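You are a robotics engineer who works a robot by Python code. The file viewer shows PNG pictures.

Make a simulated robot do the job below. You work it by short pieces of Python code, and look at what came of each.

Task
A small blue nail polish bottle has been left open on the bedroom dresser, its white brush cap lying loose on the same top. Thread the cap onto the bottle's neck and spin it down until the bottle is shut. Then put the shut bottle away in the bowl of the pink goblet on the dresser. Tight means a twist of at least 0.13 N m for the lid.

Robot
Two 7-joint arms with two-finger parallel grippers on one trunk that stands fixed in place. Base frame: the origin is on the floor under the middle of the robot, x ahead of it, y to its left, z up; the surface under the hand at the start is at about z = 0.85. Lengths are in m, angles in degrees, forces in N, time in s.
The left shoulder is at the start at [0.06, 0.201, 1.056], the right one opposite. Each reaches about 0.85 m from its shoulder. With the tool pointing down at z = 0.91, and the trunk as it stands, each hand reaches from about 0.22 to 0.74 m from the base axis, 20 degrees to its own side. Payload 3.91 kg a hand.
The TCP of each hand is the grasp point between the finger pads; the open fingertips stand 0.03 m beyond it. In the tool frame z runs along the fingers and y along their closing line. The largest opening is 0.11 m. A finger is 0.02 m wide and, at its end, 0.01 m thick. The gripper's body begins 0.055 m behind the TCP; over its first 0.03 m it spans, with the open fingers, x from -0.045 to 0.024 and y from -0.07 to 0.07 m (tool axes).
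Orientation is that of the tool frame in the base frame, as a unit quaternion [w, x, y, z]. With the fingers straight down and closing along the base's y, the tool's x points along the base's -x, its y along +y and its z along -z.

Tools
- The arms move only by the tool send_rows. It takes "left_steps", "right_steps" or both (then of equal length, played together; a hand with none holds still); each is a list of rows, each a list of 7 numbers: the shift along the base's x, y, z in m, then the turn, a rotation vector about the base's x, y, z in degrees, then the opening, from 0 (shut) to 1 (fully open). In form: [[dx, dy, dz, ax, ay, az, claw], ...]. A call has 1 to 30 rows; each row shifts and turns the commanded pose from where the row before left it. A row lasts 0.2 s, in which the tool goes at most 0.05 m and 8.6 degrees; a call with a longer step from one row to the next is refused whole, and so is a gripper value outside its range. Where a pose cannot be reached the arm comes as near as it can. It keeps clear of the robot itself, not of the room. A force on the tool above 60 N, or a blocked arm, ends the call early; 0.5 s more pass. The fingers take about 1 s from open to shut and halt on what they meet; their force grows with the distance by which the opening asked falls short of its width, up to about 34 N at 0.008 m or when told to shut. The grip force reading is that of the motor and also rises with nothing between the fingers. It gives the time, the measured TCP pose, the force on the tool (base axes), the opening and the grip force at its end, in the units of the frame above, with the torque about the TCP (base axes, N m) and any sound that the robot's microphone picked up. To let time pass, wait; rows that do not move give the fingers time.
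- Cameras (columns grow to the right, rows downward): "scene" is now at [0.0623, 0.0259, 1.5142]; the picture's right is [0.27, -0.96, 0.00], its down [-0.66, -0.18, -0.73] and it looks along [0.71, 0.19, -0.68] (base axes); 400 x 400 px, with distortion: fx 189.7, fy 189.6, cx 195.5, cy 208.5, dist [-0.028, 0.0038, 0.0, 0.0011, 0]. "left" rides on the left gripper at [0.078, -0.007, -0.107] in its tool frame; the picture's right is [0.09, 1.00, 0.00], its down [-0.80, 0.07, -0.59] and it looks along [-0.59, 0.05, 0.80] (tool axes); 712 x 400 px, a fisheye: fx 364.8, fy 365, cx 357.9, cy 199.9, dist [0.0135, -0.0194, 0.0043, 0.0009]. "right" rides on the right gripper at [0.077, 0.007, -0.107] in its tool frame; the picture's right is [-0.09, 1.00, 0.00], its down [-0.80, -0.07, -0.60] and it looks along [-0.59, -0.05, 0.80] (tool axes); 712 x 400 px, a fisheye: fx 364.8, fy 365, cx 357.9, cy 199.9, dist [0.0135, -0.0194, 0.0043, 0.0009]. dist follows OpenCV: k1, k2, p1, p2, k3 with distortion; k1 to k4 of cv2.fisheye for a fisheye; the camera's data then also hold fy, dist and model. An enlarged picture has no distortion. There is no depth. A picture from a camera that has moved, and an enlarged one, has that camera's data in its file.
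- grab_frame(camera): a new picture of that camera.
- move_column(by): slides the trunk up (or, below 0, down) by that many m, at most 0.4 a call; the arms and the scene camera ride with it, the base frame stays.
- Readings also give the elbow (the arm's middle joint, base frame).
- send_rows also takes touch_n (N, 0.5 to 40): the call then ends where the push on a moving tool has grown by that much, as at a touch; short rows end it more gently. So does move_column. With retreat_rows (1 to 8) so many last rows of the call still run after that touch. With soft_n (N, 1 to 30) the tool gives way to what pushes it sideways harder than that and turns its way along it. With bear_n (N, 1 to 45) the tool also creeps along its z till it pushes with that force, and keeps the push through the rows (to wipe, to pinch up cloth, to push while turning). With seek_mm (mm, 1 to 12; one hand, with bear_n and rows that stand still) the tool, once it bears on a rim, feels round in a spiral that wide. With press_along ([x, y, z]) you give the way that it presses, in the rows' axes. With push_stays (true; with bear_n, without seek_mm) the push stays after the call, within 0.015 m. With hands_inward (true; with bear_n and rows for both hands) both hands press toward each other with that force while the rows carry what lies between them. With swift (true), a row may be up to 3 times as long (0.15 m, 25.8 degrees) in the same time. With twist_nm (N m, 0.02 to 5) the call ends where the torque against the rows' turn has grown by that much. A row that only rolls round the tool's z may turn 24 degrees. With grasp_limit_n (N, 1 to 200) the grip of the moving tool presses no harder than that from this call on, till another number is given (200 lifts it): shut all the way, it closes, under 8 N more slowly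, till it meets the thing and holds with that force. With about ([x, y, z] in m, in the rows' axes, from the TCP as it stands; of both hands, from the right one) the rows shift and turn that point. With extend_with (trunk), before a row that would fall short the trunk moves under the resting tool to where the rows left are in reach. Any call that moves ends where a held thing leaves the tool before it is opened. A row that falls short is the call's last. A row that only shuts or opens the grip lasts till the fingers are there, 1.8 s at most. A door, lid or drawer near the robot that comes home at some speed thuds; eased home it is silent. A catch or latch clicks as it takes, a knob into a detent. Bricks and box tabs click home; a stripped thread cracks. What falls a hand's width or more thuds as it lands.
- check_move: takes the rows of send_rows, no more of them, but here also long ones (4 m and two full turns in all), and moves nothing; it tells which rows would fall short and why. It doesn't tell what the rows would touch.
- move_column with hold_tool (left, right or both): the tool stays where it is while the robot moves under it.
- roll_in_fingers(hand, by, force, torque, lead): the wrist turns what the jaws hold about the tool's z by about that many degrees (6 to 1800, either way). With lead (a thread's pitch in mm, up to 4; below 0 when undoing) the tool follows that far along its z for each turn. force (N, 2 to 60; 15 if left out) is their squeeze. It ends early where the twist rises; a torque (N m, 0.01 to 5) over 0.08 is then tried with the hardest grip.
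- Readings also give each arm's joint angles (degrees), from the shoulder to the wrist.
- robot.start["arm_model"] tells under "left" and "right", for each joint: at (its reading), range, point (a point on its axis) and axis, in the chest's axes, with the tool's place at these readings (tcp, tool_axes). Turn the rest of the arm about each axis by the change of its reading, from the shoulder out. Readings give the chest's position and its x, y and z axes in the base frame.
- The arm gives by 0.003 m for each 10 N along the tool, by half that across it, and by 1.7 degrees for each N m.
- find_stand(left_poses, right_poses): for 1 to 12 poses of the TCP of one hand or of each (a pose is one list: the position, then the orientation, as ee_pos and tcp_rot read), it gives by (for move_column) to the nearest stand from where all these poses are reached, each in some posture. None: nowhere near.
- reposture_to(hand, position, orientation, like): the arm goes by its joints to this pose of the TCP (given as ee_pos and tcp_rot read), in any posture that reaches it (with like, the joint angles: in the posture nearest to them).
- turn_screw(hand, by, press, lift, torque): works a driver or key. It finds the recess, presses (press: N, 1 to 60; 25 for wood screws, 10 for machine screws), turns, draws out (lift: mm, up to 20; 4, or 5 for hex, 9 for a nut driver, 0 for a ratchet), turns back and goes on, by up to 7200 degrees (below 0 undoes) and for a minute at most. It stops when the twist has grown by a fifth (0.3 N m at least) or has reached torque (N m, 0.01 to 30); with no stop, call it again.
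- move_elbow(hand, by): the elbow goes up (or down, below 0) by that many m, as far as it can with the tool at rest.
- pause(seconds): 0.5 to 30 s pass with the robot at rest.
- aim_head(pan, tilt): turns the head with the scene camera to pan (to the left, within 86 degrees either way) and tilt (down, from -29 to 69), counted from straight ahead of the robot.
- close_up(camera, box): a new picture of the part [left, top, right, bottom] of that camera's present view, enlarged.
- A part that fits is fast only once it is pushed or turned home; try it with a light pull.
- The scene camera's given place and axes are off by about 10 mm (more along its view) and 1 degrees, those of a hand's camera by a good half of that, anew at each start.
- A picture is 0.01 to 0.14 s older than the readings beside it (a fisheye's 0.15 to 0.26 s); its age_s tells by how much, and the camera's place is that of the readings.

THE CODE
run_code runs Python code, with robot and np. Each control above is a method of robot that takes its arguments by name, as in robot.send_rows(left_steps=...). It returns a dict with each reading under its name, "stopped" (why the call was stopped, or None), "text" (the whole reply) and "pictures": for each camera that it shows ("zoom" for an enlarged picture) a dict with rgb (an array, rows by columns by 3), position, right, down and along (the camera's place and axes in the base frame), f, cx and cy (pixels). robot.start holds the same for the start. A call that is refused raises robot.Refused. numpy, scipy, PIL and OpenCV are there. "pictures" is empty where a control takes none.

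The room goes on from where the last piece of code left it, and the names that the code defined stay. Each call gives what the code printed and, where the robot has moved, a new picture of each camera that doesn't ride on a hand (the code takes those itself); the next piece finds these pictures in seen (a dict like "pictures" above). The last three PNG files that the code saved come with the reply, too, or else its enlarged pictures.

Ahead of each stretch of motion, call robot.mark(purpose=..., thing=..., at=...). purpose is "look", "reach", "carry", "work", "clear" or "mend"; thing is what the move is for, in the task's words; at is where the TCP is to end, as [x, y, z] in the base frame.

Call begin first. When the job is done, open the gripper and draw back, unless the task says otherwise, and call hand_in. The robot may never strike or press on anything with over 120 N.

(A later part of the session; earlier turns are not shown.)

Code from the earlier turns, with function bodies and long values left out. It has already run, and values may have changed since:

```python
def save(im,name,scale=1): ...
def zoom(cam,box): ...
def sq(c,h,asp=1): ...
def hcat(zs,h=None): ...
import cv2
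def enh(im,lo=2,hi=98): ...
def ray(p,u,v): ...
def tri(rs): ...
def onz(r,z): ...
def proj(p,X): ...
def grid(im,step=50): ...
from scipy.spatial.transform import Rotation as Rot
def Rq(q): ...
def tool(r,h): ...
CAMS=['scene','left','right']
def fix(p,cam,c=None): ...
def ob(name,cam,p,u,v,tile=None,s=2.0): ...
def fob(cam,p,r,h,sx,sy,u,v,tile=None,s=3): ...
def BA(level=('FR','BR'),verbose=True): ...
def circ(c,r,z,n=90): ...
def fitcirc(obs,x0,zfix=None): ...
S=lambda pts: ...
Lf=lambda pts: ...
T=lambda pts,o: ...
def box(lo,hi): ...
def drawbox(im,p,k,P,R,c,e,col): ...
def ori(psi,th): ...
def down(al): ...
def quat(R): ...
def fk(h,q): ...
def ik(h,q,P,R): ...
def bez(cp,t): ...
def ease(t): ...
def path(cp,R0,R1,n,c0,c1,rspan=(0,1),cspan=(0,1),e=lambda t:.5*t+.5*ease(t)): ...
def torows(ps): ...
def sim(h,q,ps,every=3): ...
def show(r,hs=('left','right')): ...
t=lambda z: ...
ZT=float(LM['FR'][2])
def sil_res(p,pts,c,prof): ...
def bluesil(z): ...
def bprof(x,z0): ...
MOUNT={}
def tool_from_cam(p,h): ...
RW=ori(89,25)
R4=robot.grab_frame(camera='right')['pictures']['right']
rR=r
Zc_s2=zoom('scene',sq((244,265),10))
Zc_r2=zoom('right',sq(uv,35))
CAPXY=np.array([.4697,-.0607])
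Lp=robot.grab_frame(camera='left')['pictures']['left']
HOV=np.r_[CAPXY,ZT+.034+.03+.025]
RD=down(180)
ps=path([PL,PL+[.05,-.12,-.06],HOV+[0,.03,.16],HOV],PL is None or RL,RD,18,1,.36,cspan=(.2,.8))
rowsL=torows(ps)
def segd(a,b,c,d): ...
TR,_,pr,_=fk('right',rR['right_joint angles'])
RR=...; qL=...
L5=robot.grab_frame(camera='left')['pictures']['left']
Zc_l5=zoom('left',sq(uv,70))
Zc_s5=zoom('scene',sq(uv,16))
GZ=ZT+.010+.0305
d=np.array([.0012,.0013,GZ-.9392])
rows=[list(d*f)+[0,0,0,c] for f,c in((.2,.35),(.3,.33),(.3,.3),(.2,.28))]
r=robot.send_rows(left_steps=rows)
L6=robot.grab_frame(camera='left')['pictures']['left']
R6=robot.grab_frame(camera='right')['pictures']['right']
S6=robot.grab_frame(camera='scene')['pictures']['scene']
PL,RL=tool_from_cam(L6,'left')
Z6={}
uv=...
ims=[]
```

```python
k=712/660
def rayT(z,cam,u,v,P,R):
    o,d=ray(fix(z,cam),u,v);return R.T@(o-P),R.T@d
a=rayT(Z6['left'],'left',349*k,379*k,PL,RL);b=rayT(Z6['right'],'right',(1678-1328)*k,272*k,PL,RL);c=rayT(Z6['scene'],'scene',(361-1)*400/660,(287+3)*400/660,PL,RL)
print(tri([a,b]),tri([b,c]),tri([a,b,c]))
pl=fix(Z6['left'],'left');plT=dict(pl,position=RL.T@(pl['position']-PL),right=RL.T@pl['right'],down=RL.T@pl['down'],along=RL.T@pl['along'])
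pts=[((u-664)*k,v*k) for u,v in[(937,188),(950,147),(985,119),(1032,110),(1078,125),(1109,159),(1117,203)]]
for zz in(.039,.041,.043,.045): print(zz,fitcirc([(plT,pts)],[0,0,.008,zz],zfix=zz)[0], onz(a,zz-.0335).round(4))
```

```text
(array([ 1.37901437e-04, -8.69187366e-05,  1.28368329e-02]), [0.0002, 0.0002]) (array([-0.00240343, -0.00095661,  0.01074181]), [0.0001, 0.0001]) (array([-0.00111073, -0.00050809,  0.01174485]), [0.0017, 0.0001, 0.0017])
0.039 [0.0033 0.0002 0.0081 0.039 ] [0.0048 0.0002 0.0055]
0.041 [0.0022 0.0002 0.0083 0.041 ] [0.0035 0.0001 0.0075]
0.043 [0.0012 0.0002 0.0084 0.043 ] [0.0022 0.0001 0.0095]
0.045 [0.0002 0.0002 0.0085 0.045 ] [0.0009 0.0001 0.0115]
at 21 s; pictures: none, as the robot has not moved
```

```python
r=robot.pause(seconds=.5);show(r,['left']);r6=r
L6=robot.grab_frame(camera='left')['pictures']['left'];R6=robot.grab_frame(camera='right')['pictures']['right'];S6=robot.grab_frame(camera='scene')['pictures']['scene']
PL,RL=tool_from_cam(L6,'left');print(PL,np.degrees(Rot.from_matrix(RL@RD.T).as_rotvec()))
Z6={}
for cam,p,hh in(('scene',S6,12),('left',L6,60),('right',R6,55)):
    uv=proj(fix(p,cam),np.r_[CAPXY,ZT+.02])[0];uv[0]=max(uv[0],hh);Z6[cam]=zoom(cam,sq(uv,hh))
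ims=[]
for cam,z in Z6.items():
    p=fix(z,cam);k=660/z['rgb'].shape[0];im=cv2.resize(z['rgb'],(660,660),interpolation=cv2.INTER_CUBIC)
    for rr,zz in((.0084,0.0405),(.0064,0.009)):
        for u in proj(p,circ((0,0),rr,zz,30)@RL.T+PL)*k: cv2.circle(im,(int(u[0]),int(u[1])),1,(255,0,0),-1)
    ho=r['left_opening']/2+.0007
    uv=proj(p,np.array([[sx*.0096,sy*ho,.0305] for sx in(1,-1) for sy in(1,-1)])@RL.T+PL)*k;print(cam,uv.round(0).tolist())
    for u in uv: cv2.circle(im,(int(u[0]),int(u[1])),2,(0,255,0),-1)
    ims.append(im)
save(hcat(ims),'a.png')
```

```text
stopped None clock 21.2
left {'ee_pos': [0.4682, -0.0597, 0.8935], 'tcp_rot': [0.0, 0.001, 1.0, -0.001], 'contact_force': [-0.2, 0.5, 0.0], 'mean force': [0.26, -0.15, -0.02], 'moment': [-0.04, 0.01, 0.02], 'opening': 0.0312, 'grip_force': 0.1, 'joint angles': [-22.4, 57.1, 15.6, 84.1, -36.4, 56.9, 57.0], 'elbow': [0.3215, 0.1626, 1.2664]}
[ 0.46879304 -0.05973525  0.89177924] [-0.24786635 -0.0382795  -0.05143738]
scene [[219.0, 414.0], [429.0, 467.0], [232.0, 308.0], [438.0, 359.0]]
left [[553.0, 193.0], [169.0, 163.0], [528.0, 383.0], [169.0, 356.0]]
right [[454.0, 191.0], [361.0, 412.0], [566.0, 182.0], [486.0, 404.0]]
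at 21 s; pictures: scene, a.png
```

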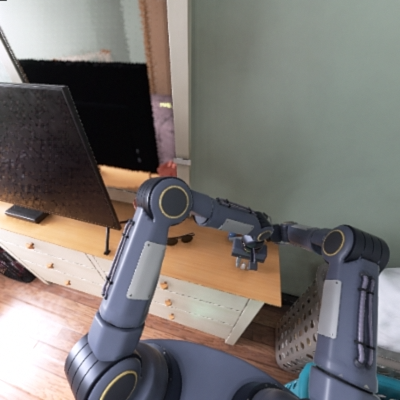

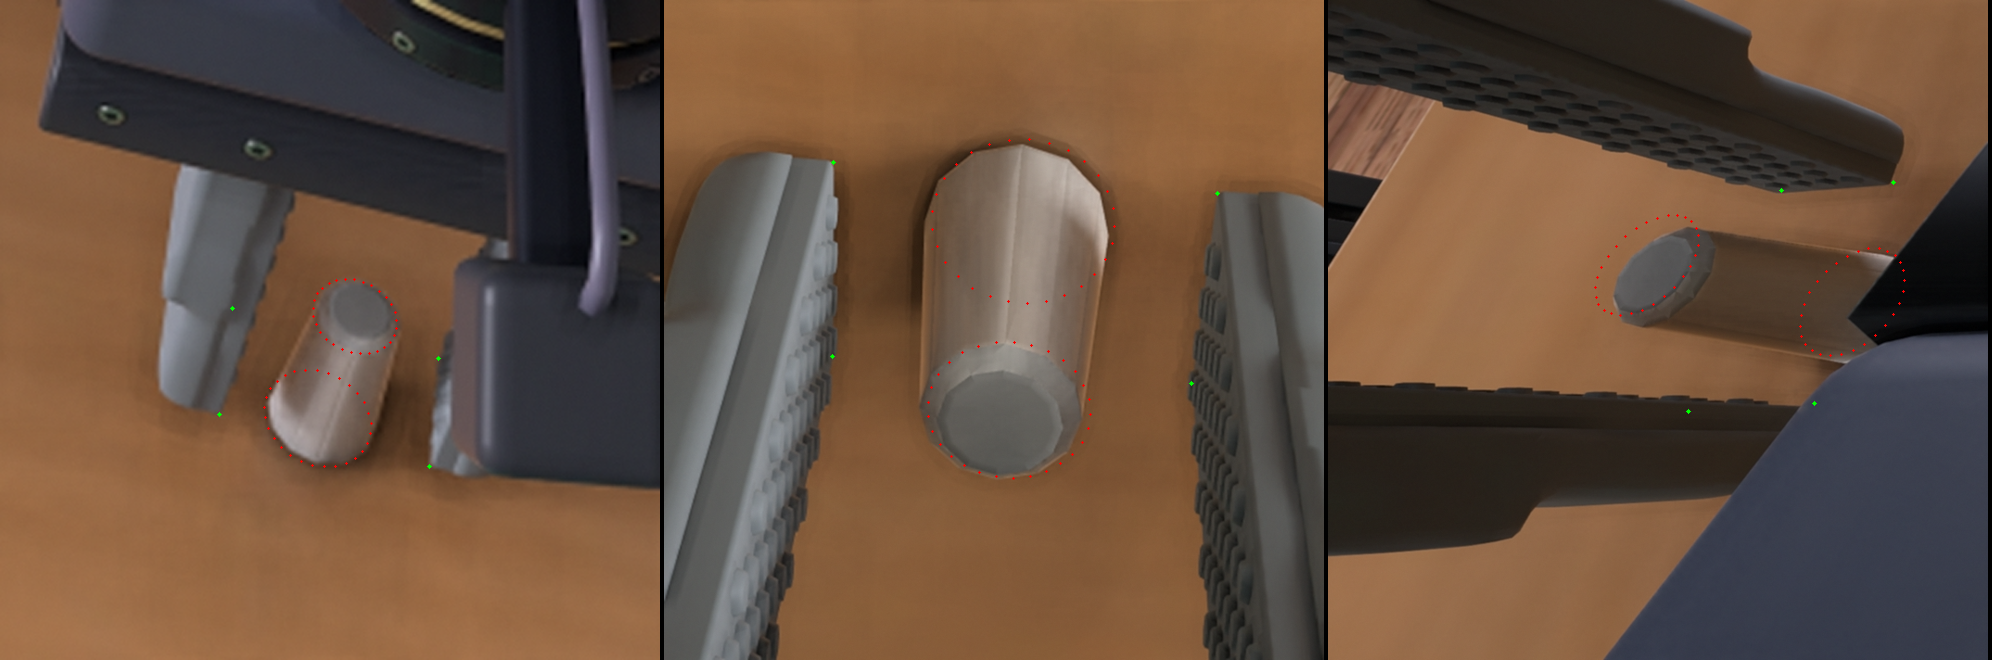

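```python
k=712/660
a=rayT(Z6['left'],'left',337*k,422*k,PL,RL);b=rayT(Z6['right'],'right',323*k,273*k,PL,RL)
X,_=tri([a,b]);print(X)
d=RL@np.array([X[0],X[1],0]);d=np.clip(d,-.0015,.0015);print(d)
robot.mark(purpose='reach',thing='white brush cap',at=[CAPXY[0],CAPXY[1],GZ])
r=robot.send_rows(left_steps=[[d[0],d[1],0,0,0,0,.22],[0,0,0,0,0,0,0],[0,0,0,0,0,0,0],[0,0,0,0,0,0,0]],grasp_limit_n=34);show(r,['left']);r7=r
L7=robot.grab_frame(camera='left')['pictures']['left']
PL,RL=tool_from_cam(L7,'left');print(PL,np.degrees(Rot.from_matrix(RL@RD.T).as_rotvec()))
BOXL=sq((343,152),60)
Z7={'left':zoom('left',BOXL)}
uv=proj(fix(R6,'right'),np.r_[CAPXY,ZT+.02])[0];Z7['right']=zoom('right',sq(uv,55))
ims=[]
for cam,z in Z7.items():
    p=fix(z,cam);im=z['rgb'].copy()
    for rr,zz in((.0084,0.0405),(.0064,0.0097)):
        for u in proj(p,circ((0,0),rr,zz,30)@RL.T+PL): cv2.circle(im,(int(u[0]),int(u[1])),1,(255,0,0),-1)
    ho=r['left_opening']/2+.0007
    uv=proj(p,np.array([[sx*.0096,sy*ho,.0305] for sx in(1,-1) for sy in(1,-1)])@RL.T+PL);print(cam,uv.round(0).tolist())
    for u in uv: cv2.circle(im,(int(u[0]),int(u[1])),2,(0,255,0),-1)
    ims.append(im)
save(hcat(ims),'a.png')
```

```text
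[-0.0010269  -0.0009018   0.00908672]
[ 1.02609132e-03 -9.02715863e-04  4.58906649e-06]
stopped None clock 22.7
left {'ee_pos': [0.4697, -0.0602, 0.8929], 'tcp_rot': [0.0, 0.001, 1.0, -0.001], 'contact_force': [-0.1, 0.3, -0.4], 'mean force': [0.07, 0.25, 0.26], 'moment': [0.04, 0.01, -0.02], 'opening': 0.0138, 'grip_force': 34.1, 'joint angles': [-22.5, 57.5, 15.6, 83.6, -36.2, 57.3, 56.9], 'elbow': [0.3219, 0.1585, 1.2661]}
[ 0.47027553 -0.06242348  0.89121782] [-0.26505224  0.07983132 -0.09261644]
left [[446.0, 279.0], [254.0, 263.0], [425.0, 484.0], [246.0, 470.0]]
right [[470.0, 283.0], [423.0, 396.0], [596.0, 274.0], [556.0, 387.0]]
at 23 s; pictures: scene, a.png
```

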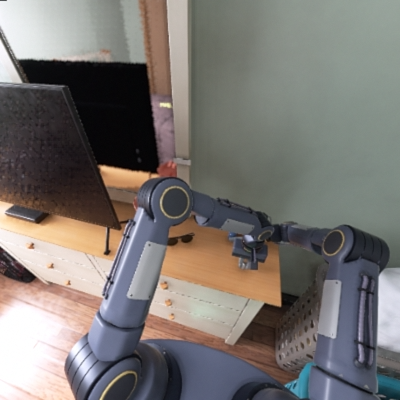

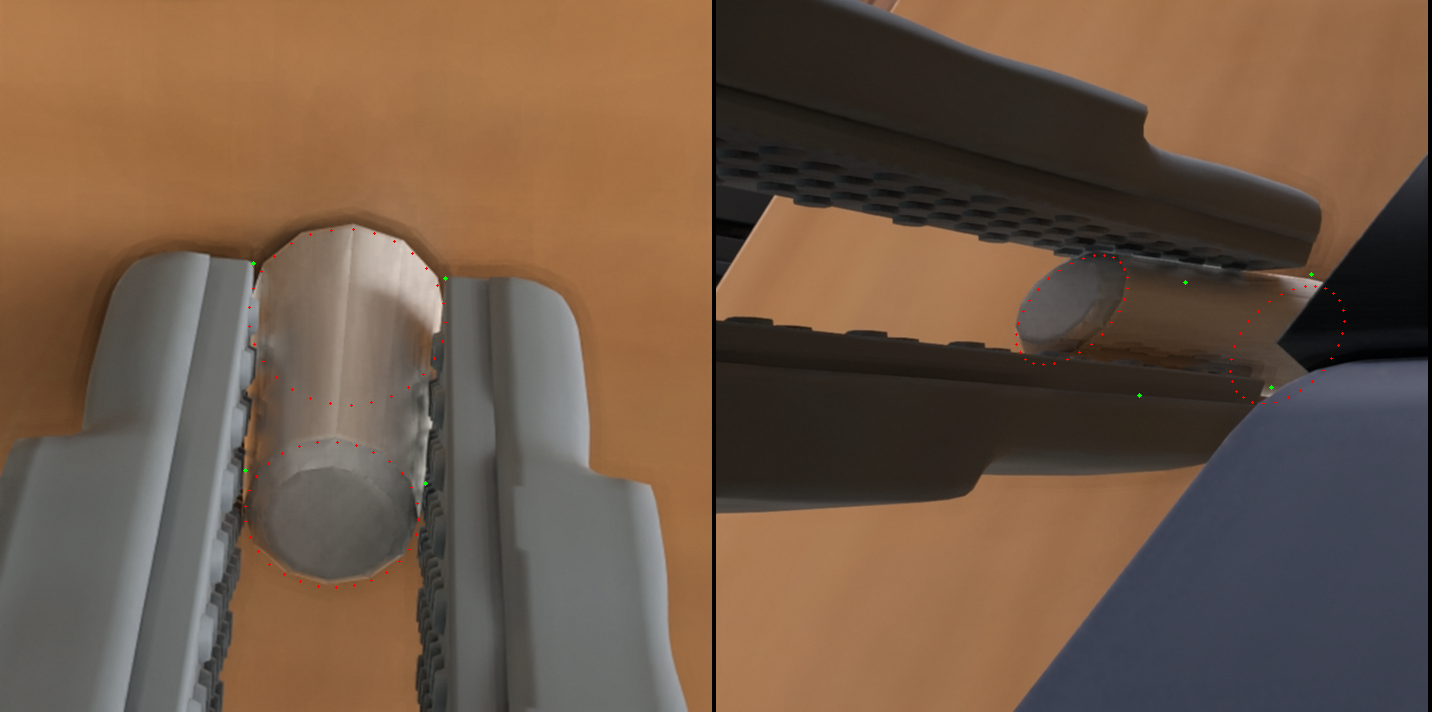

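```python
from scipy.spatial import cKDTree
def boxpts(lo,hi,s=.004):
    g=[np.linspace(a,b,max(2,int((b-a)/s)+1)) for a,b in zip(lo,hi)]
    P=np.stack(np.meshgrid(*g,indexing='ij'),-1).reshape(-1,3)
    m=np.any((P==np.array(lo))|(P==np.array(hi)),1);return P[m]
def handpts(h,op):
    o=op/2;parts={'fing':np.vstack([boxpts((-.01,o,-.055),(.01,o+.011,.0305),.002),boxpts((-.01,-o-.011,-.055),(.01,-o,.0305),.002)]),
    'body':np.vstack([boxpts((-.021,-.058,-.097),(.021,.058,-.054)),boxpts((-.045,-.02,-.1),(-.02,.02,-.06))]),
    'wrist':np.vstack([circ((0,0),.045,z,40) for z in np.arange(-.24,-.095,.006)])}
    t,M=MOUNT[h];parts['cam']=np.vstack([boxpts((-.014,-.014,-.028),(.014,.014,0))@M.T+t,boxpts((.04,t[1]-.006,-.15),(.095,t[1]+.006,-.12))])
    return parts
PRc=np.array([.6011,-.0186,.8769]);RRc=RW
HR={k:v@RRc.T+PRc for k,v in handpts('right',.033).items()};TRt={k:cKDTree(v) for k,v in HR.items()}
def clr(P,R,op=.014):
    best=[]
    for k,v in handpts('left',op).items():
        w=v@R.T+P
        for k2,t in TRt.items(): best.append((round(float(t.query(w)[0].min()),4),k,k2))
    return sorted(best)[:2]
BXY=(PRc+RRc[:,2]*.021)[:2];print(BXY)
P0=np.array([.4703,-.0612,.8917]);HB=np.r_[BXY,ZT+.036+.009+.0412];RS=down(220)
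ps=path([P0,P0+[0,0,.06],[.49,.05,.97],[.59,.03,.975],HB],RD,RS,13,0,0,rspan=(.15,.9))
for p_,R_,_ in ps: print(p_.round(3),clr(p_,R_))
rowsL=torows(ps)
for al in range(220,-40,-20): print(al,clr(np.r_[BXY,ZT+.033+.0412],down(al),.024))
print(robot.check_move(left_steps=rowsL)['text'])
print(robot.check_move(left_steps=[list(HB-P0-[0,0,.012])+[0,0,40,0]]+[[0,0,0,0,0,-20,0]]*12)['text'])
```

```text
[6.01432162e-01 4.29564791e-04]
[ 0.47  -0.061  0.892] [(0.0332, 'body', 'body'), (0.0494, 'body', 'wrist')]
[ 0.471 -0.06   0.902] [(0.0396, 'body', 'body'), (0.0536, 'body', 'wrist')]
[ 0.472 -0.055  0.914] [(0.0498, 'body', 'body'), (0.0601, 'body', 'wrist')]
[ 0.475 -0.045  0.927] [(0.0563, 'fing', 'body'), (0.0615, 'body', 'body')]
[ 0.481 -0.032  0.938] [(0.0501, 'fing', 'body'), (0.0652, 'body', 'body')]
[ 0.49  -0.018  0.948] [(0.0459, 'fing', 'body'), (0.0698, 'body', 'cam')]
[ 0.503 -0.003  0.955] [(0.0475, 'fing', 'body'), (0.0587, 'body', 'cam')]
[0.519 0.009 0.96 ] [(0.0495, 'body', 'cam'), (0.054, 'fing', 'body')]
[0.538 0.017 0.963] [(0.0477, 'body', 'cam'), (0.0537, 'fing', 'fing')]
[0.557 0.021 0.962] [(0.0414, 'body', 'cam'), (0.0495, 'fing', 'fing')]
[0.575 0.019 0.958] [(0.031, 'body', 'cam'), (0.043, 'fing', 'fing')]
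[0.589 0.013 0.952] [(0.0255, 'body', 'cam'), (0.036, 'fing', 'fing')]
[0.598 0.006 0.944] [(0.0188, 'body', 'cam'), (0.0295, 'fing', 'fing')]
[0.601 0.    0.937] [(0.0132, 'body', 'cam'), (0.0195, 'fing', 'fing')]
rows 13 max step 0.021 5.1
220 [(0.0067, 'fing', 'fing'), (0.0131, 'body', 'cam')]
200 [(0.0062, 'fing', 'fing'), (0.0084, 'body', 'cam')]
180 [(0.0075, 'fing', 'fing'), (0.0116, 'body', 'cam')]
160 [(0.0061, 'fing', 'fing'), (0.0084, 'body', 'cam')]
140 [(0.0067, 'fing', 'fing'), (0.0184, 'body', 'cam')]
120 [(0.0057, 'fing', 'fing'), (0.0212, 'body', 'cam')]
100 [(0.008, 'fing', 'fing'), (0.0223, 'body', 'cam')]
80 [(0.0082, 'fing', 'fing'), (0.0228, 'body', 'cam')]
60 [(0.0057, 'fing', 'fing'), (0.0206, 'body', 'cam')]
40 [(0.0067, 'fing', 'fing'), (0.0131, 'body', 'cam')]
20 [(0.0062, 'fing', 'fing'), (0.0084, 'body', 'cam')]
0 [(0.0075, 'fing', 'fing'), (0.0116, 'body', 'cam')]
-20 [(0.0061, 'fing', 'fing'), (0.0084, 'body', 'cam')]
every row is in reach
every row is in reach
at 23 s; pictures: scene
```

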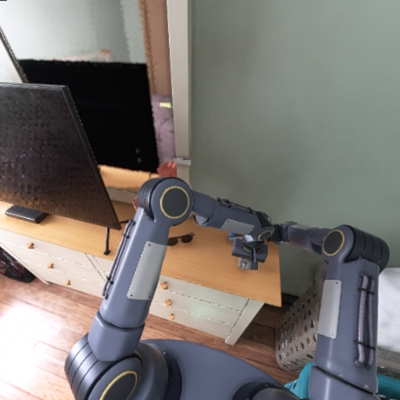

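```python
robot.mark(purpose='carry',thing='white brush cap',at=(HB-[0,0,.009]).tolist())
r=robot.send_rows(left_steps=rowsL+[[0,0,0,0,0,0,0]]*2);show(r);r8=r
def look(zc=.038,hs=(11,62,62),draw=True,name='a.png'):
    global PL,RL,PR,RR,ZZ
    pics={c:robot.grab_frame(camera=c)['pictures'][c] for c in CAMS}
    PL,RL=tool_from_cam(pics['left'],'left');PR,RR=tool_from_cam(pics['right'],'right')
    print('L',PL.round(4),np.degrees(np.arctan2(RL[1,0],RL[0,0])).round(1),RL[:,2].round(4),'R',PR.round(4))
    ZZ={};ims=[]
    for cam,hh in zip(CAMS,hs):
        uv=proj(fix(pics[cam],cam),np.r_[BXY,ZT+zc])[0];z=zoom(cam,sq(uv,hh));ZZ[cam]=z
        p=fix(z,cam);k=660/z['rgb'].shape[0];im=cv2.resize(z['rgb'],(660,660),interpolation=cv2.INTER_CUBIC)
        if draw:
            for u in proj(p,circ((0,0),.0084,.0412,24)@RL.T+PL)*k: cv2.circle(im,(int(u[0]),int(u[1])),1,(255,0,0),-1)
            for u in proj(p,circ(BXY,.0156,ZT+.032,36))*k: cv2.circle(im,(int(u[0]),int(u[1])),1,(0,255,0),-1)
        ims.append(im)
    save(hcat(ims),name);return pics
pics=look()
save(np.vstack([pics['left']['rgb'],pics['right']['rgb']]),'b.png',1.3)
```

```text
stopped None clock 25.9
left {'ee_pos': [0.6009, 0.0011, 0.9374], 'tcp_rot': [0.001, -0.341, 0.94, 0.001], 'contact_force': [0.4, 0.4, 0.7], 'mean force': [0.37, 0.07, -0.11], 'moment': [-0.02, -0.04, -0.02], 'opening': 0.0138, 'grip_force': 34.1, 'joint angles': [-18.8, 63.4, 7.8, 53.6, -27.0, 73.3, 72.8], 'elbow': [0.3479, 0.1655, 1.2351]}
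right {'ee_pos': [0.6018, -0.0192, 0.8763], 'tcp_rot': [-0.376, 0.602, 0.592, 0.382], 'contact_force': [-1.1, 0.3, 1.4], 'mean force': [-0.82, 0.36, 0.2], 'moment': [0.08, 0.02, 0.02], 'opening': 0.0329, 'grip_force': 28.1, 'joint angles': [-0.4, 67.5, -7.5, 66.5, 59.7, 65.3, 51.7], 'elbow': [0.3722, -0.2427, 1.1789]}
L [6.018e-01 2.000e-04 9.368e-01] -140.1 [ 0.0017  0.0034 -1.    ] R [ 0.6012 -0.0198  0.8766]
at 26 s; pictures: scene, a.png, b.png
```

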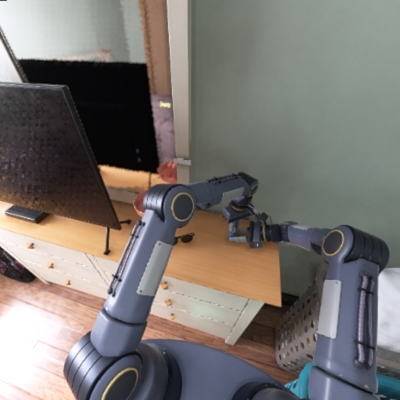

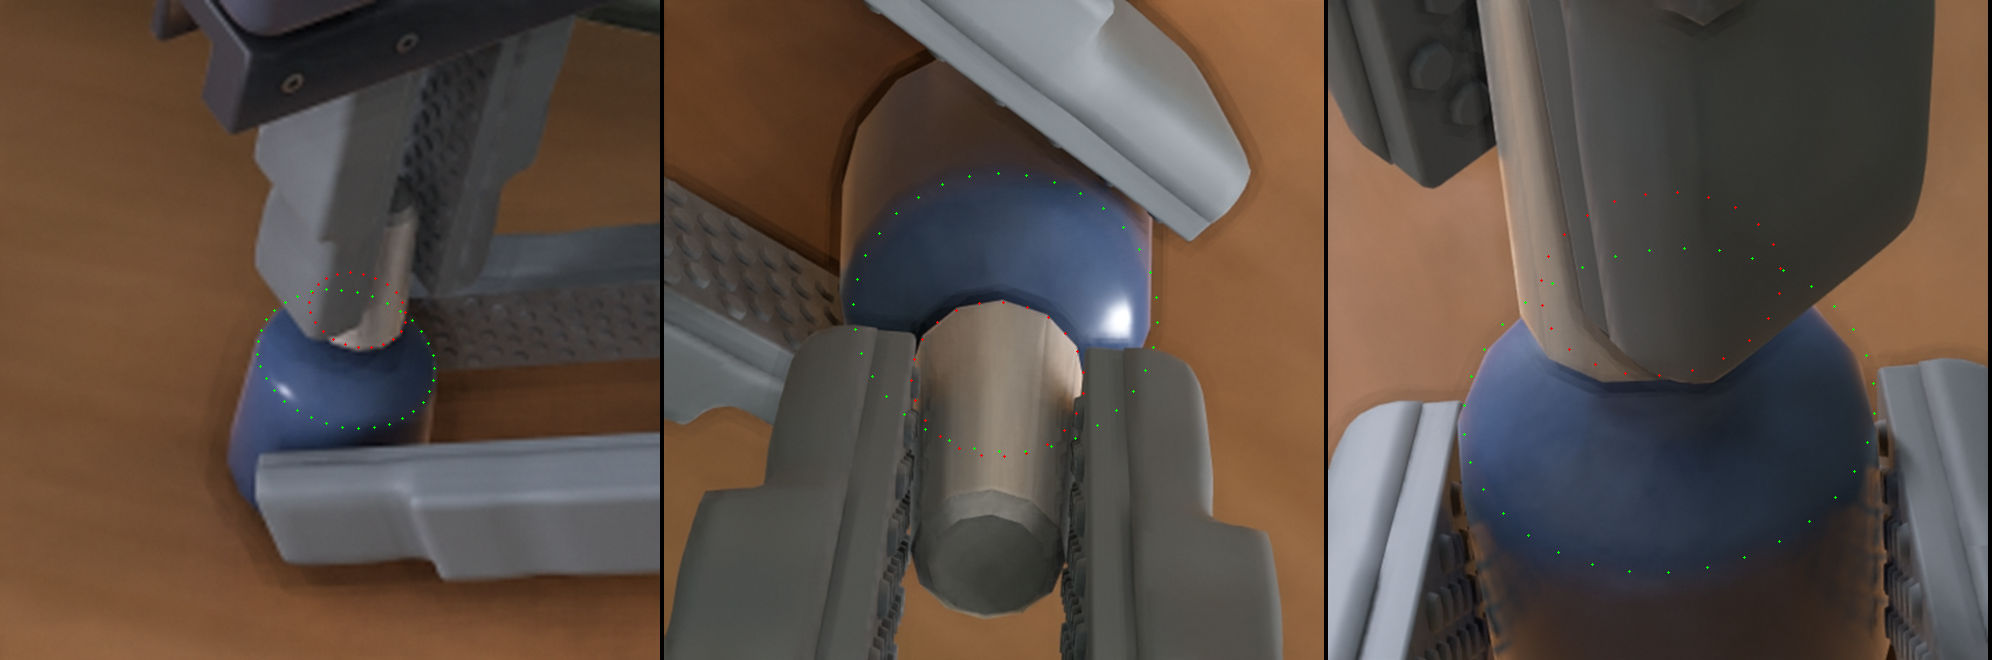

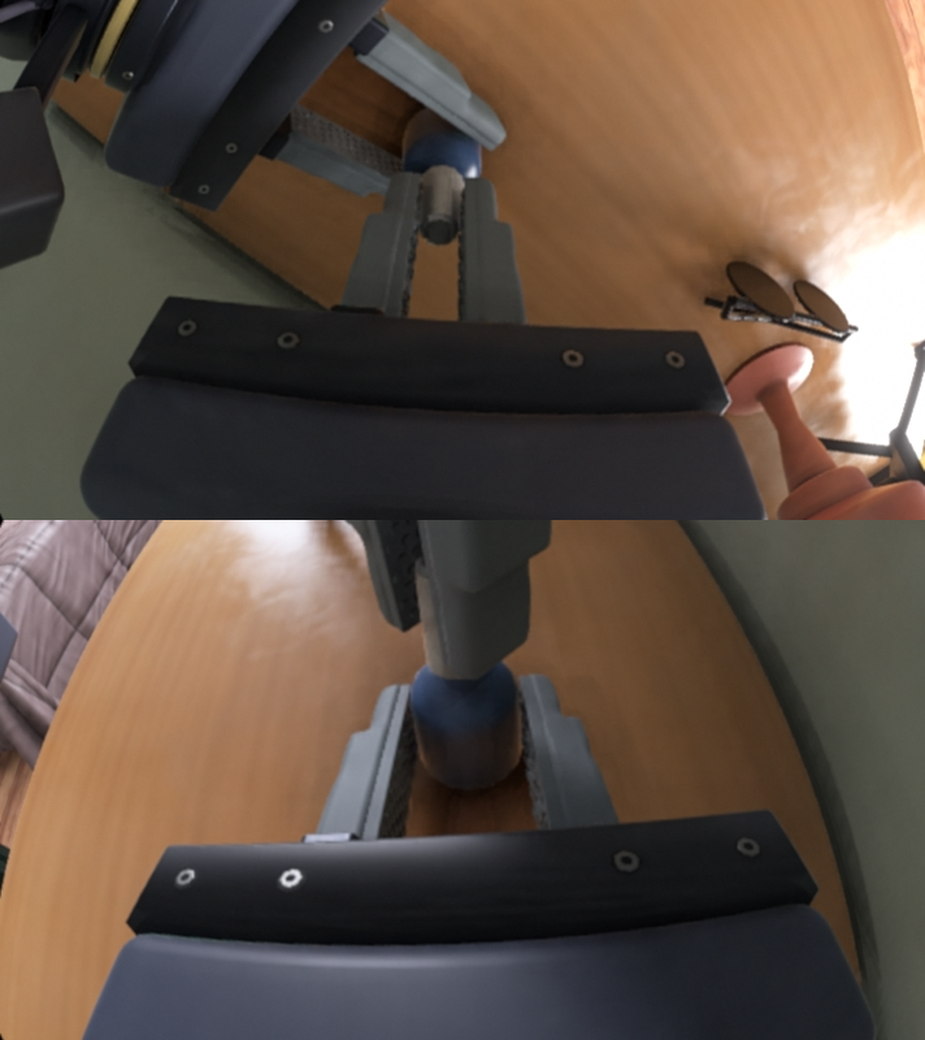

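```python
robot.mark(purpose='carry',thing='white brush cap',at=[float(BXY[0]),float(BXY[1]),.926])
rows=[[.0004,.0001,-.003,0,0,0,0],[.0002,0,-.0025,0,0,0,0]]+[[0,0,-.0012,0,0,0,0]]*9
r=robot.send_rows(left_steps=rows,touch_n=3);print(r['text'].split('\n')[0]);show(r)
r=robot.pause(seconds=.5);show(r);r9=r
pics=look()
```

```text
clock: 27.0
stopped stopped in row 3 (left hand): the force on the tool changed by as much as was asked; the commanded pose now lies on the row's line, as far along as the tool got clock 27.0
left {'ee_pos': [0.6015, 0.0004, 0.9361], 'tcp_rot': [0.001, -0.341, 0.94, 0.002], 'contact_force': [0.8, -0.5, 0.2], 'moment': [0.0, -0.03, 0.01], 'opening': 0.0138, 'grip_force': 34.3, 'joint angles': [-18.8, 63.6, 7.7, 53.4, -26.9, 73.2, 72.7], 'elbow': [0.3427, 0.1601, 1.2308]}
right {'ee_pos': [0.6018, -0.0191, 0.8762], 'tcp_rot': [-0.378, 0.602, 0.591, 0.383], 'contact_force': [-0.1, 0.2, 0.3], 'moment': [0.02, 0.0, 0.0], 'opening': 0.0329, 'grip_force': 28.0, 'joint angles': [-0.3, 67.5, -7.4, 66.5, 59.8, 65.3, 51.8], 'elbow': [0.3722, -0.2427, 1.1789]}
stopped None clock 27.6
left {'ee_pos': [0.6014, 0.0005, 0.9361], 'tcp_rot': [0.001, -0.341, 0.94, 0.002], 'contact_force': [0.0, 0.2, 0.2], 'mean force': [0.55, -0.3, -0.25], 'moment': [-0.04, 0.02, -0.01], 'opening': 0.0138, 'grip_force': 34.2, 'joint angles': [-18.8, 63.6, 7.7, 53.5, -26.9, 73.2, 72.7], 'elbow': [0.347, 0.1624, 1.2314]}
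right {'ee_pos': [0.6016, -0.0189, 0.8762], 'tcp_rot': [-0.378, 0.602, 0.591, 0.383], 'contact_force': [-0.1, 0.9, -0.5], 'mean force': [-0.08, 0.42, -0.38], 'moment': [-0.02, 0.01, 0.01], 'opening': 0.0329, 'grip_force': 27.9, 'joint angles': [-0.3, 67.5, -7.4, 66.6, 59.8, 65.3, 51.8], 'elbow': [0.3722, -0.2427, 1.1789]}
L [6.020e-01 2.000e-04 9.353e-01] -139.9 [ 0.0025  0.0054 -1.    ] R [ 0.6016 -0.0201  0.8777]
at 28 s; pictures: scene, a.png
```

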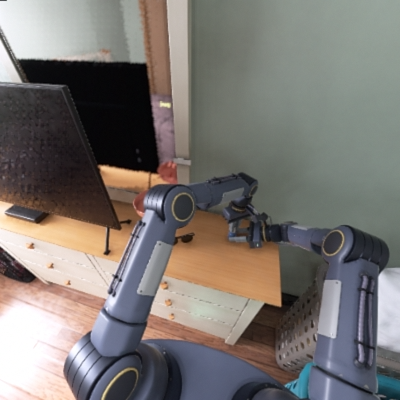

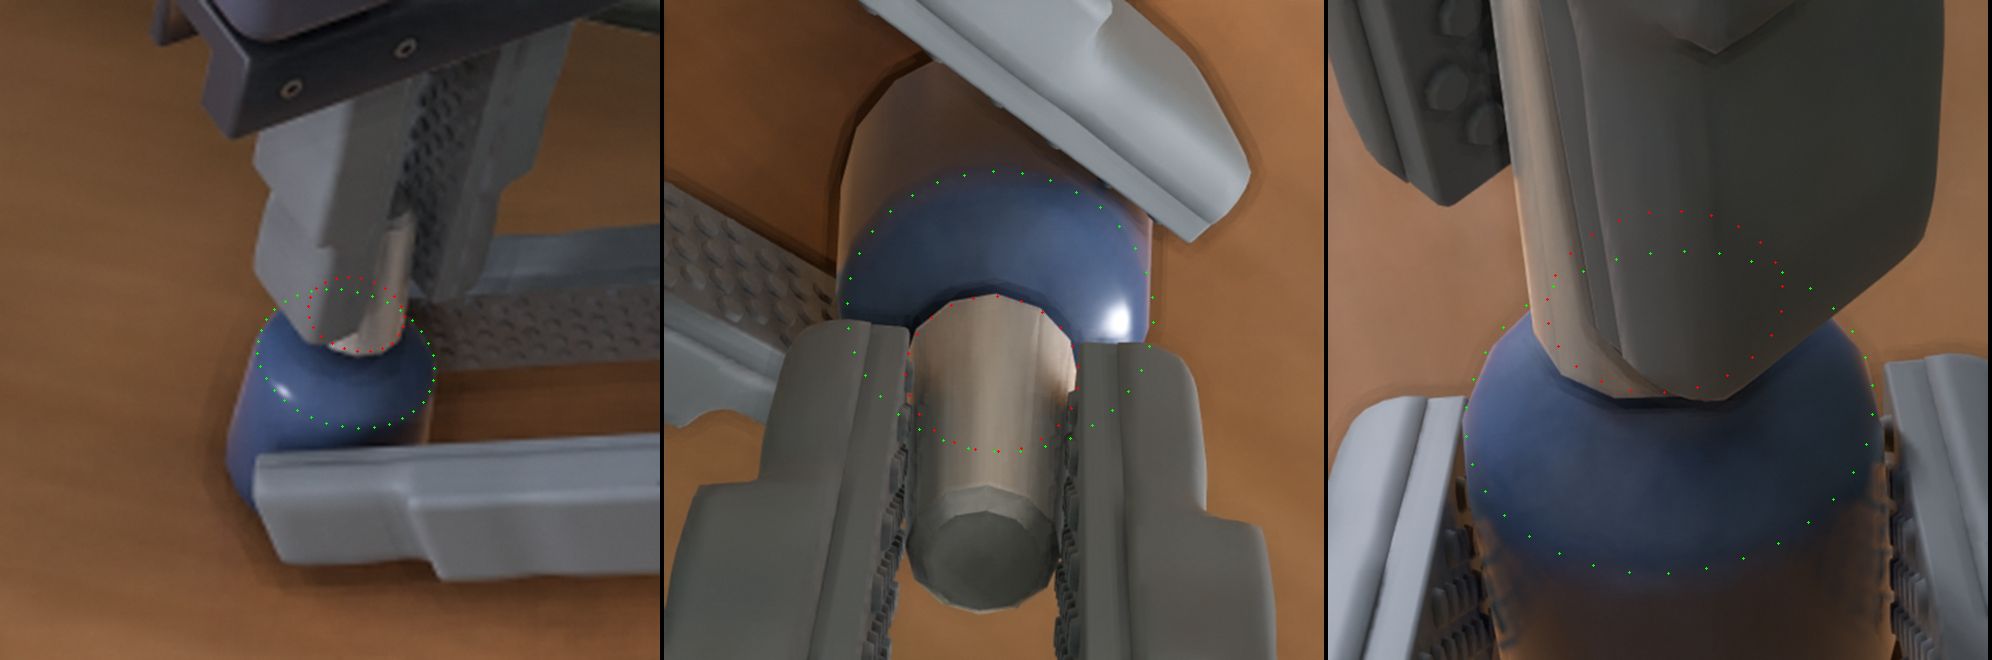

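```python
robot.mark(purpose='work',thing='white brush cap',at=[float(BXY[0]),float(BXY[1]),.934])
r=robot.send_rows(left_steps=[[0,0,0,0,0,0,0]]*5,bear_n=5,push_stays=True);print(r['text']);r10=r
pics=look()
```

```text
clock: 28.8
left_ee_pos: [0.6015, 0.0002, 0.936]
left_tcp_rot: [0.002, -0.341, 0.94, 0.003]
left_contact_force: [-1.5, 1.0, 5.8]
left_mean force: [-1.07, 1.07, 4.55]
left_still pressing with: 5
left_moment: [0.09, 0.05, 0.0]
left_opening: 0.0138
left_grip_force: 34.5
left_joint angles: [-18.9, 63.8, 7.6, 53.2, -26.9, 73.4, 72.7]
left_elbow: [0.3475, 0.1606, 1.2317]
right_ee_pos: [0.6017, -0.0191, 0.876]
right_tcp_rot: [-0.379, 0.602, 0.59, 0.383]
right_contact_force: [0.9, -0.6, -1.5]
right_mean force: [0.57, -0.58, -1.17]
right_moment: [0.07, 0.03, 0.02]
right_opening: 0.0329
right_grip_force: 27.7
right_joint angles: [-0.2, 67.6, -7.4, 66.4, 59.8, 65.4, 51.9]
right_elbow: [0.3738, -0.2439, 1.1814]
left joints allow a turn about the tool's z of: [260.0, -120.0]
trunk travel left (down, up): [-0.502, 0.088]
chest position: [0.0032, 0.0002, 1.058]
chest axes: [[1.0, 0.0, -0.0027], [0.0, 1.0, 0.0004], [0.0027, -0.0004, 1.0]]
head pan, tilt: [15.4, 42.8]
L [6.020e-01 2.000e-04 9.352e-01] -140.1 [-3.0e-04  9.3e-03 -1.0e+00] R [ 0.602  -0.0191  0.8771]
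at 29 s; pictures: scene, a.png
```

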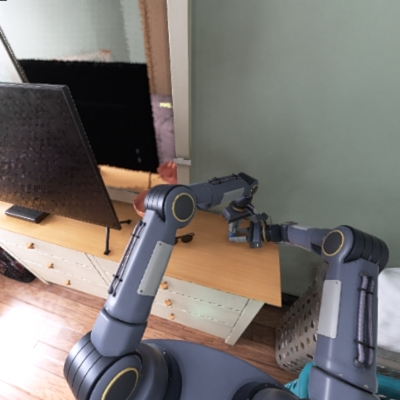

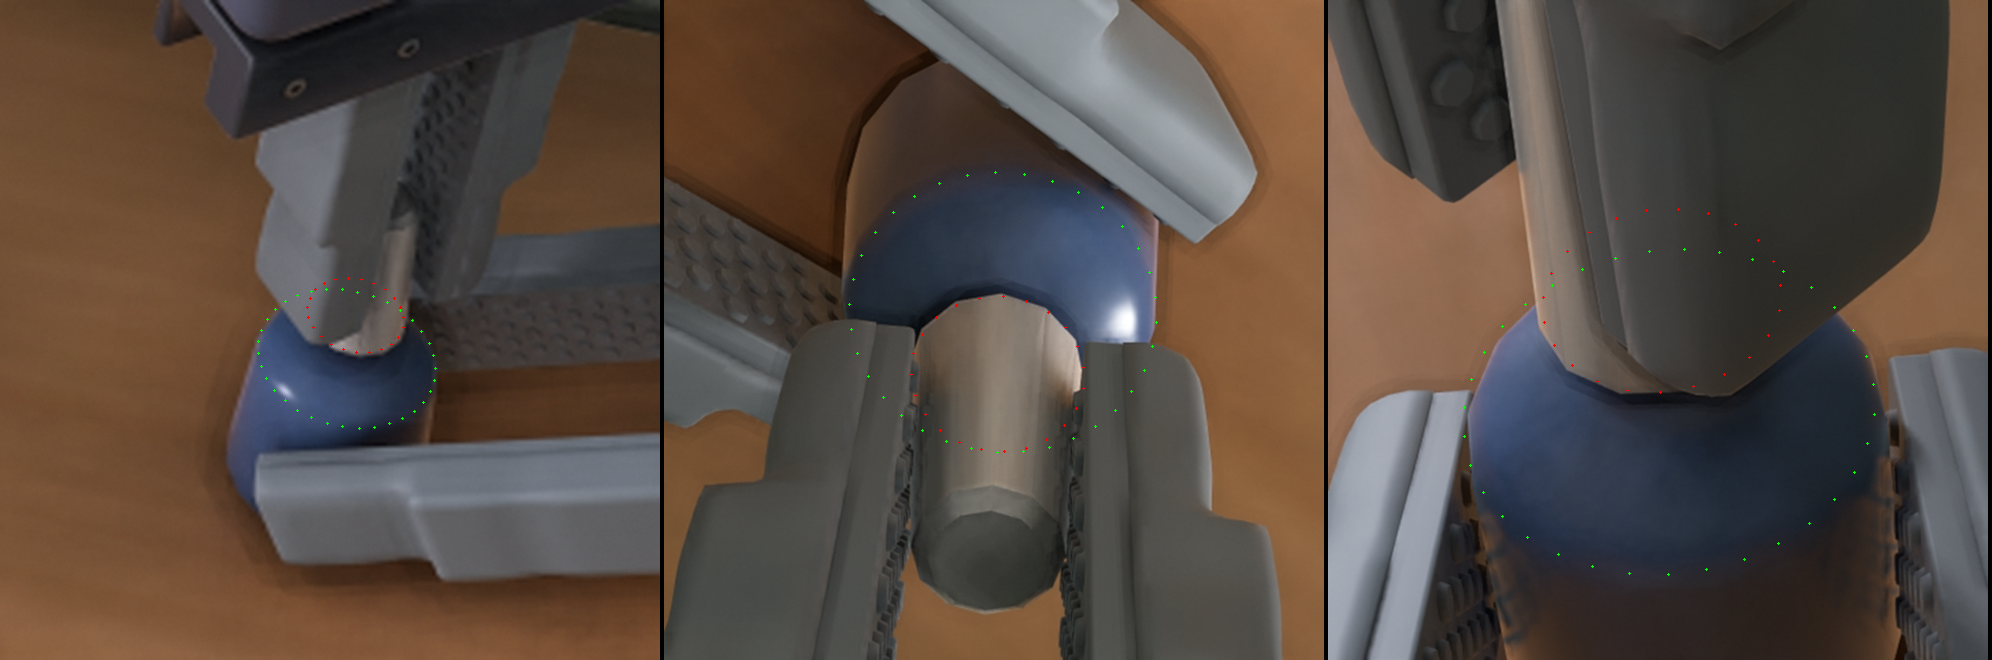

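```python
steps=[5,9]+[12]*18+[5]
print(sum(steps))
robot.mark(purpose='work',thing='white brush cap',at=[float(BXY[0]),float(BXY[1]),.934])
r=robot.send_rows(left_steps=[[0,0,0,0,0,-s,0] for s in steps],bear_n=5,push_stays=True,twist_nm=.1);print(r['text']);r11=r
pics=look()
```

```text
235
clock: 33.4
left_ee_pos: [0.6028, -0.0006, 0.9336]
left_tcp_rot: [0.0, 0.992, -0.13, -0.001]
left_contact_force: [-0.4, -0.6, 5.4]
left_still pressing with: 5
left_moment: [-0.07, 0.03, 0.04]
left_opening: 0.0138
left_grip_force: 33.9
left_joint angles: [-6.7, 68.6, 37.9, 53.1, -53.8, 81.4, -152.1]
left_elbow: [0.3729, 0.2109, 1.1832]
right_ee_pos: [0.6017, -0.0194, 0.8761]
right_tcp_rot: [-0.379, 0.602, 0.591, 0.382]
right_contact_force: [0.2, 0.1, -1.9]
right_moment: [-0.02, 0.04, 0.0]
right_opening: 0.0329
right_grip_force: 27.9
right_joint angles: [-0.2, 67.6, -7.4, 66.4, 59.8, 65.4, 51.9]
right_elbow: [0.3736, -0.2457, 1.1796]
left joints allow a turn about the tool's z of: [20.0, -360.0]
trunk travel left (down, up): [-0.502, 0.088]
chest position: [0.0034, 0.0002, 1.058]
chest axes: [[1.0, 0.0, -0.0028], [0.0, 1.0, 0.0004], [0.0028, -0.0004, 1.0]]
head pan, tilt: [15.4, 42.8]
L [ 6.027e-01 -7.000e-04  9.326e-01] -14.9 [ 0.      0.0012 -1.    ] R [ 0.602  -0.0196  0.877 ]
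at 33 s; pictures: scene, a.png
```

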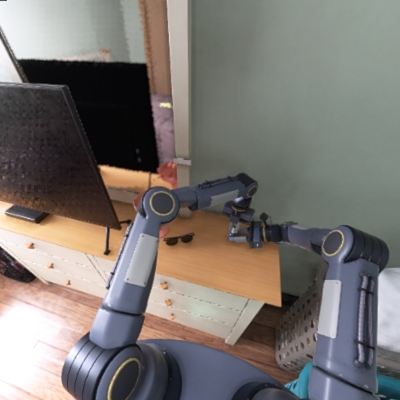

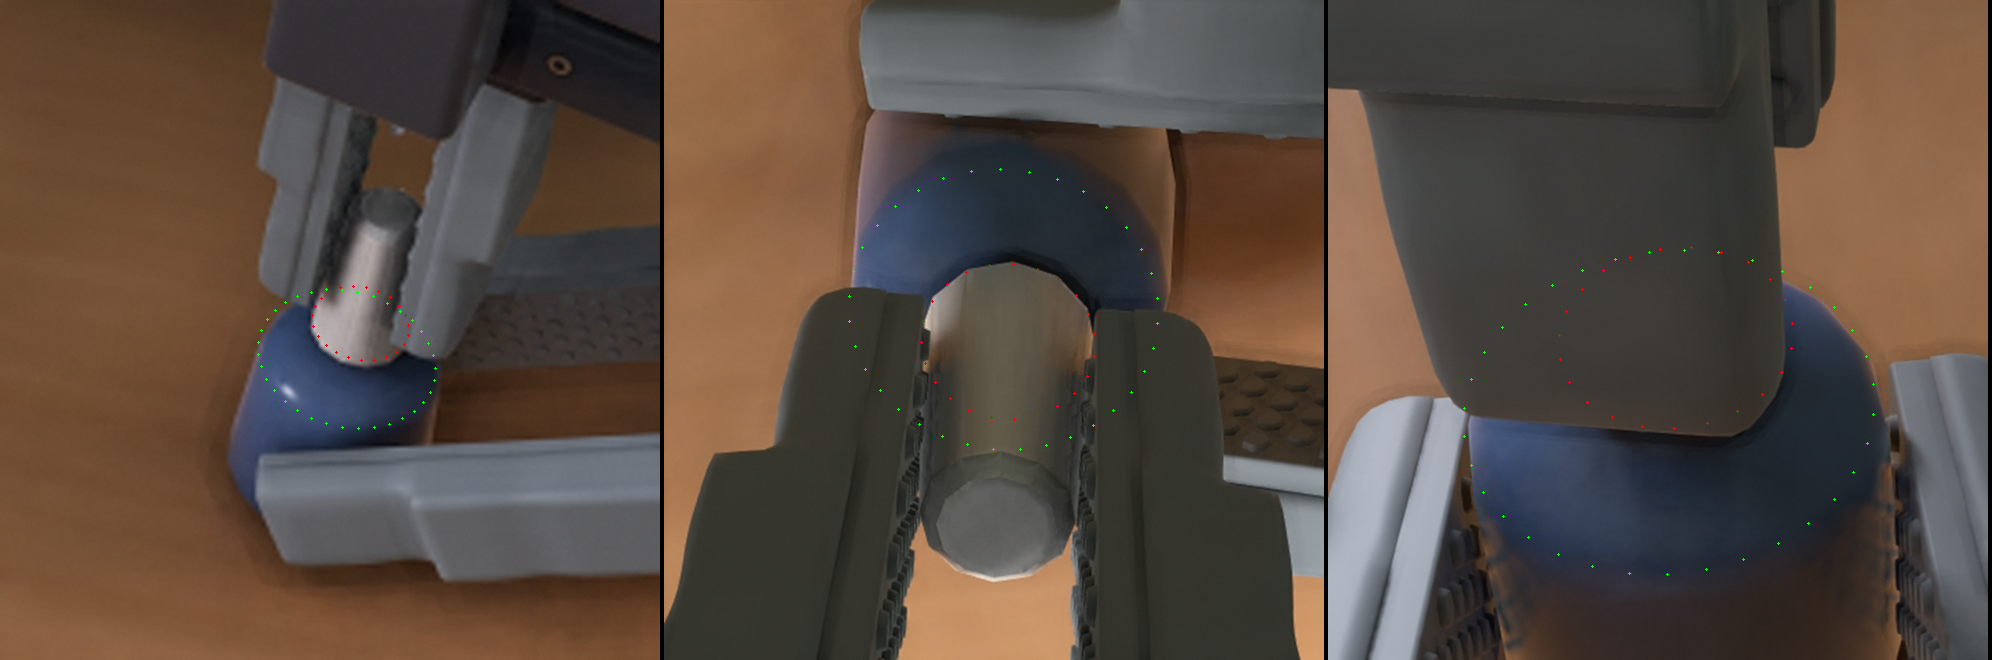

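```python
robot.mark(purpose='work',thing='white brush cap',at=[float(BXY[0]),float(BXY[1]),.933])
back=[10,18]+[22]*8+[18,8];print(sum(back))
rows=[[0,0,0,0,0,0,.23]]+[[0,0,0,0,0,s,.23] for s in back]+[[0,0,0,0,0,0,.23]]
r=robot.send_rows(left_steps=rows);show(r);r12=r
pics=look()
```

```text
230
stopped None clock 36.5
left {'ee_pos': [0.6028, -0.0004, 0.9312], 'tcp_rot': [0.0, -0.302, 0.953, 0.002], 'contact_force': [0.0, 0.2, 0.4], 'moment': [0.01, -0.03, -0.02], 'opening': 0.0257, 'grip_force': 0.0, 'joint angles': [-21.4, 63.9, 1.4, 53.3, -21.2, 71.8, 65.4], 'elbow': [0.3446, 0.1467, 1.2354]}
right {'ee_pos': [0.6018, -0.0197, 0.8762], 'tcp_rot': [-0.378, 0.601, 0.591, 0.383], 'contact_force': [-0.2, -0.2, -0.6], 'moment': [0.02, -0.01, 0.01], 'opening': 0.0329, 'grip_force': 28.1, 'joint angles': [-0.3, 67.5, -7.4, 66.5, 59.8, 65.4, 51.8], 'elbow': [0.3707, -0.245, 1.1767]}
L [6.033e-01 2.000e-04 9.306e-01] -144.9 [ 3.0e-04  5.8e-03 -1.0e+00] R [ 0.602  -0.0198  0.8771]
at 37 s; pictures: scene, a.png
```

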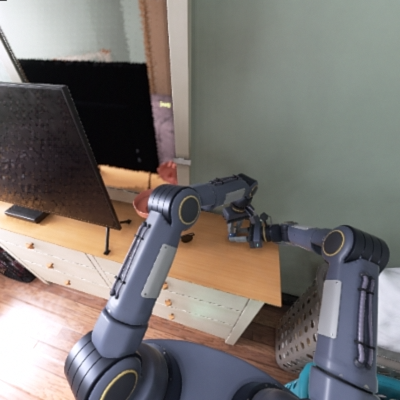

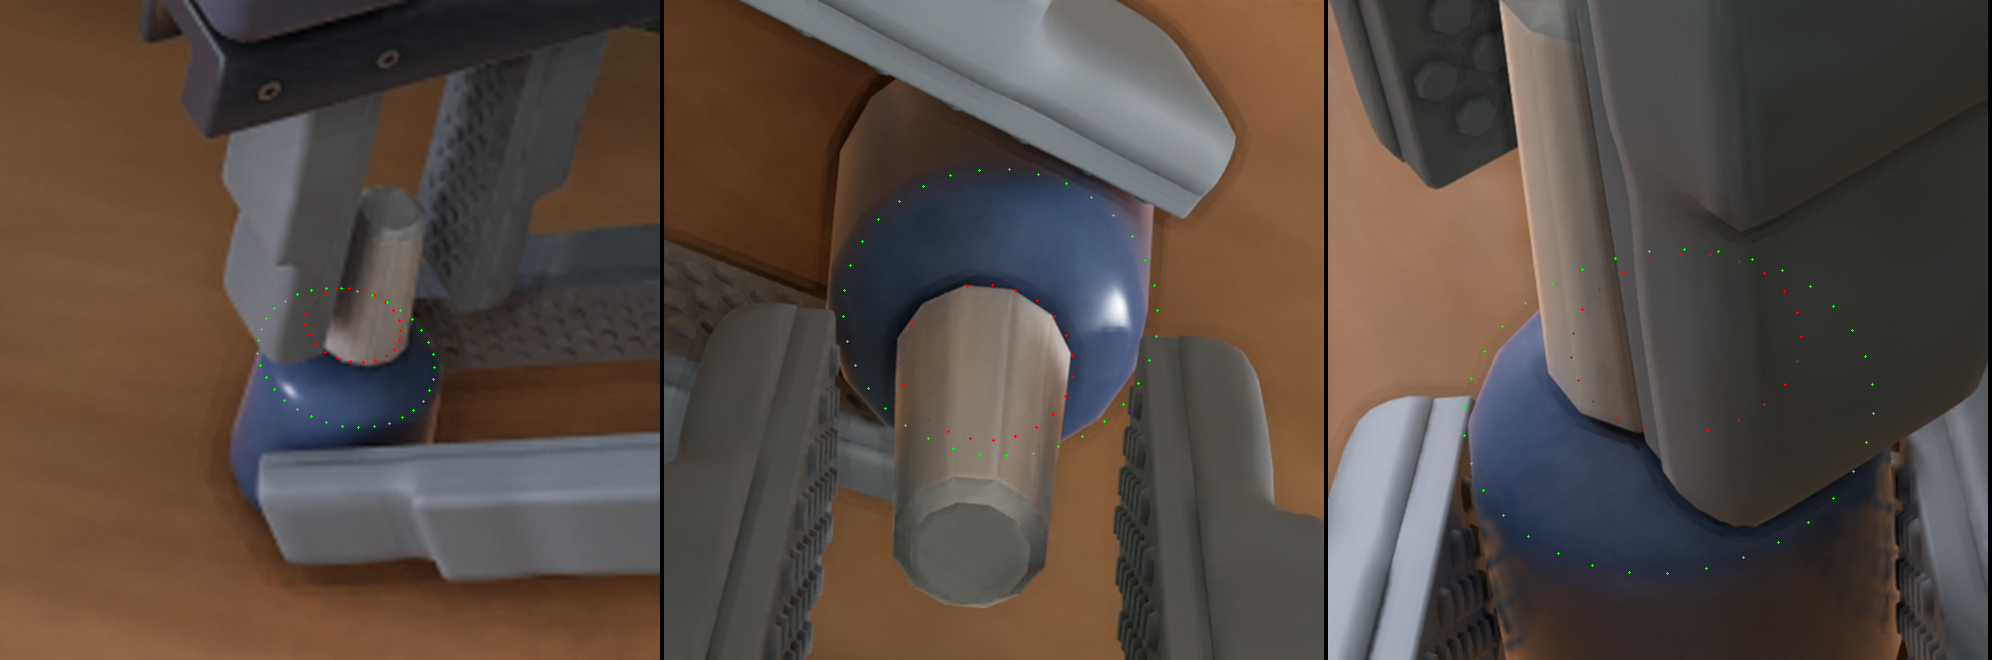

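```python
robot.mark(purpose='work',thing='white brush cap',at=[float(BXY[0]),float(BXY[1]),.93])
r=robot.send_rows(left_steps=[[-.0006,-.001,0,0,0,0,.19],[0,0,0,0,0,0,0]],grasp_limit_n=20);show(r,['left'])
steps=[4]+[8]*27+[5];print(sum(steps))
r=robot.send_rows(left_steps=[[0,0,0,0,0,-s,0] for s in steps],bear_n=4,push_stays=True,twist_nm=.09);print(r['stopped']);print(r['text']);r13=r
pics=look()
```

```text
stopped None clock 37.6
left {'ee_pos': [0.6019, -0.0009, 0.9299], 'tcp_rot': [-0.001, -0.302, 0.953, 0.001], 'contact_force': [0.2, 0.0, -0.3], 'moment': [-0.02, -0.04, -0.01], 'opening': 0.0141, 'grip_force': 18.7, 'joint angles': [-21.3, 63.9, 1.5, 53.4, -21.0, 71.7, 65.5], 'elbow': [0.3446, 0.1467, 1.2354]}
225
stopped in row 5 (left hand): the torque grew by the amount asked; the commanded pose is now the measured one
clock: 38.9
left_ee_pos: [0.6018, -0.0005, 0.9294]
left_tcp_rot: [-0.001, -0.152, 0.988, 0.002]
left_contact_force: [-0.7, 0.0, 0.3]
left_moment: [-0.01, 0.01, -0.14]
left_opening: 0.0141
left_grip_force: 18.2
left_joint angles: [-20.2, 64.0, 4.2, 53.3, -23.5, 72.3, 48.7]
left_elbow: [0.349, 0.1531, 1.2327]
right_ee_pos: [0.6017, -0.0196, 0.8761]
right_tcp_rot: [-0.379, 0.6, 0.593, 0.381]
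right_contact_force: [1.0, -0.5, 0.4]
right_moment: [0.0, 0.01, 0.1]
right_opening: 0.0329
right_grip_force: 28.3
right_joint angles: [-0.3, 67.6, -7.5, 66.2, 59.6, 65.7, 51.9]
right_elbow: [0.3716, -0.2422, 1.1788]
left joints allow a turn about the tool's z of: [230.0, -140.0]
trunk travel left (down, up): [-0.502, 0.088]
chest position: [0.0036, 0.0001, 1.0576]
chest axes: [[1.0, 0.0, -0.003], [0.0, 1.0, 0.0004], [0.003, -0.0004, 1.0]]
head pan, tilt: [15.4, 42.8]
stopped in row 5 (left hand): the torque grew by the amount asked; the commanded pose is now the measured one
L [ 0.601  -0.0013  0.9295] -162.6 [-0.0065  0.0013 -1.    ] R [ 0.6026 -0.0197  0.8766]
at 39 s; pictures: scene, a.png
```

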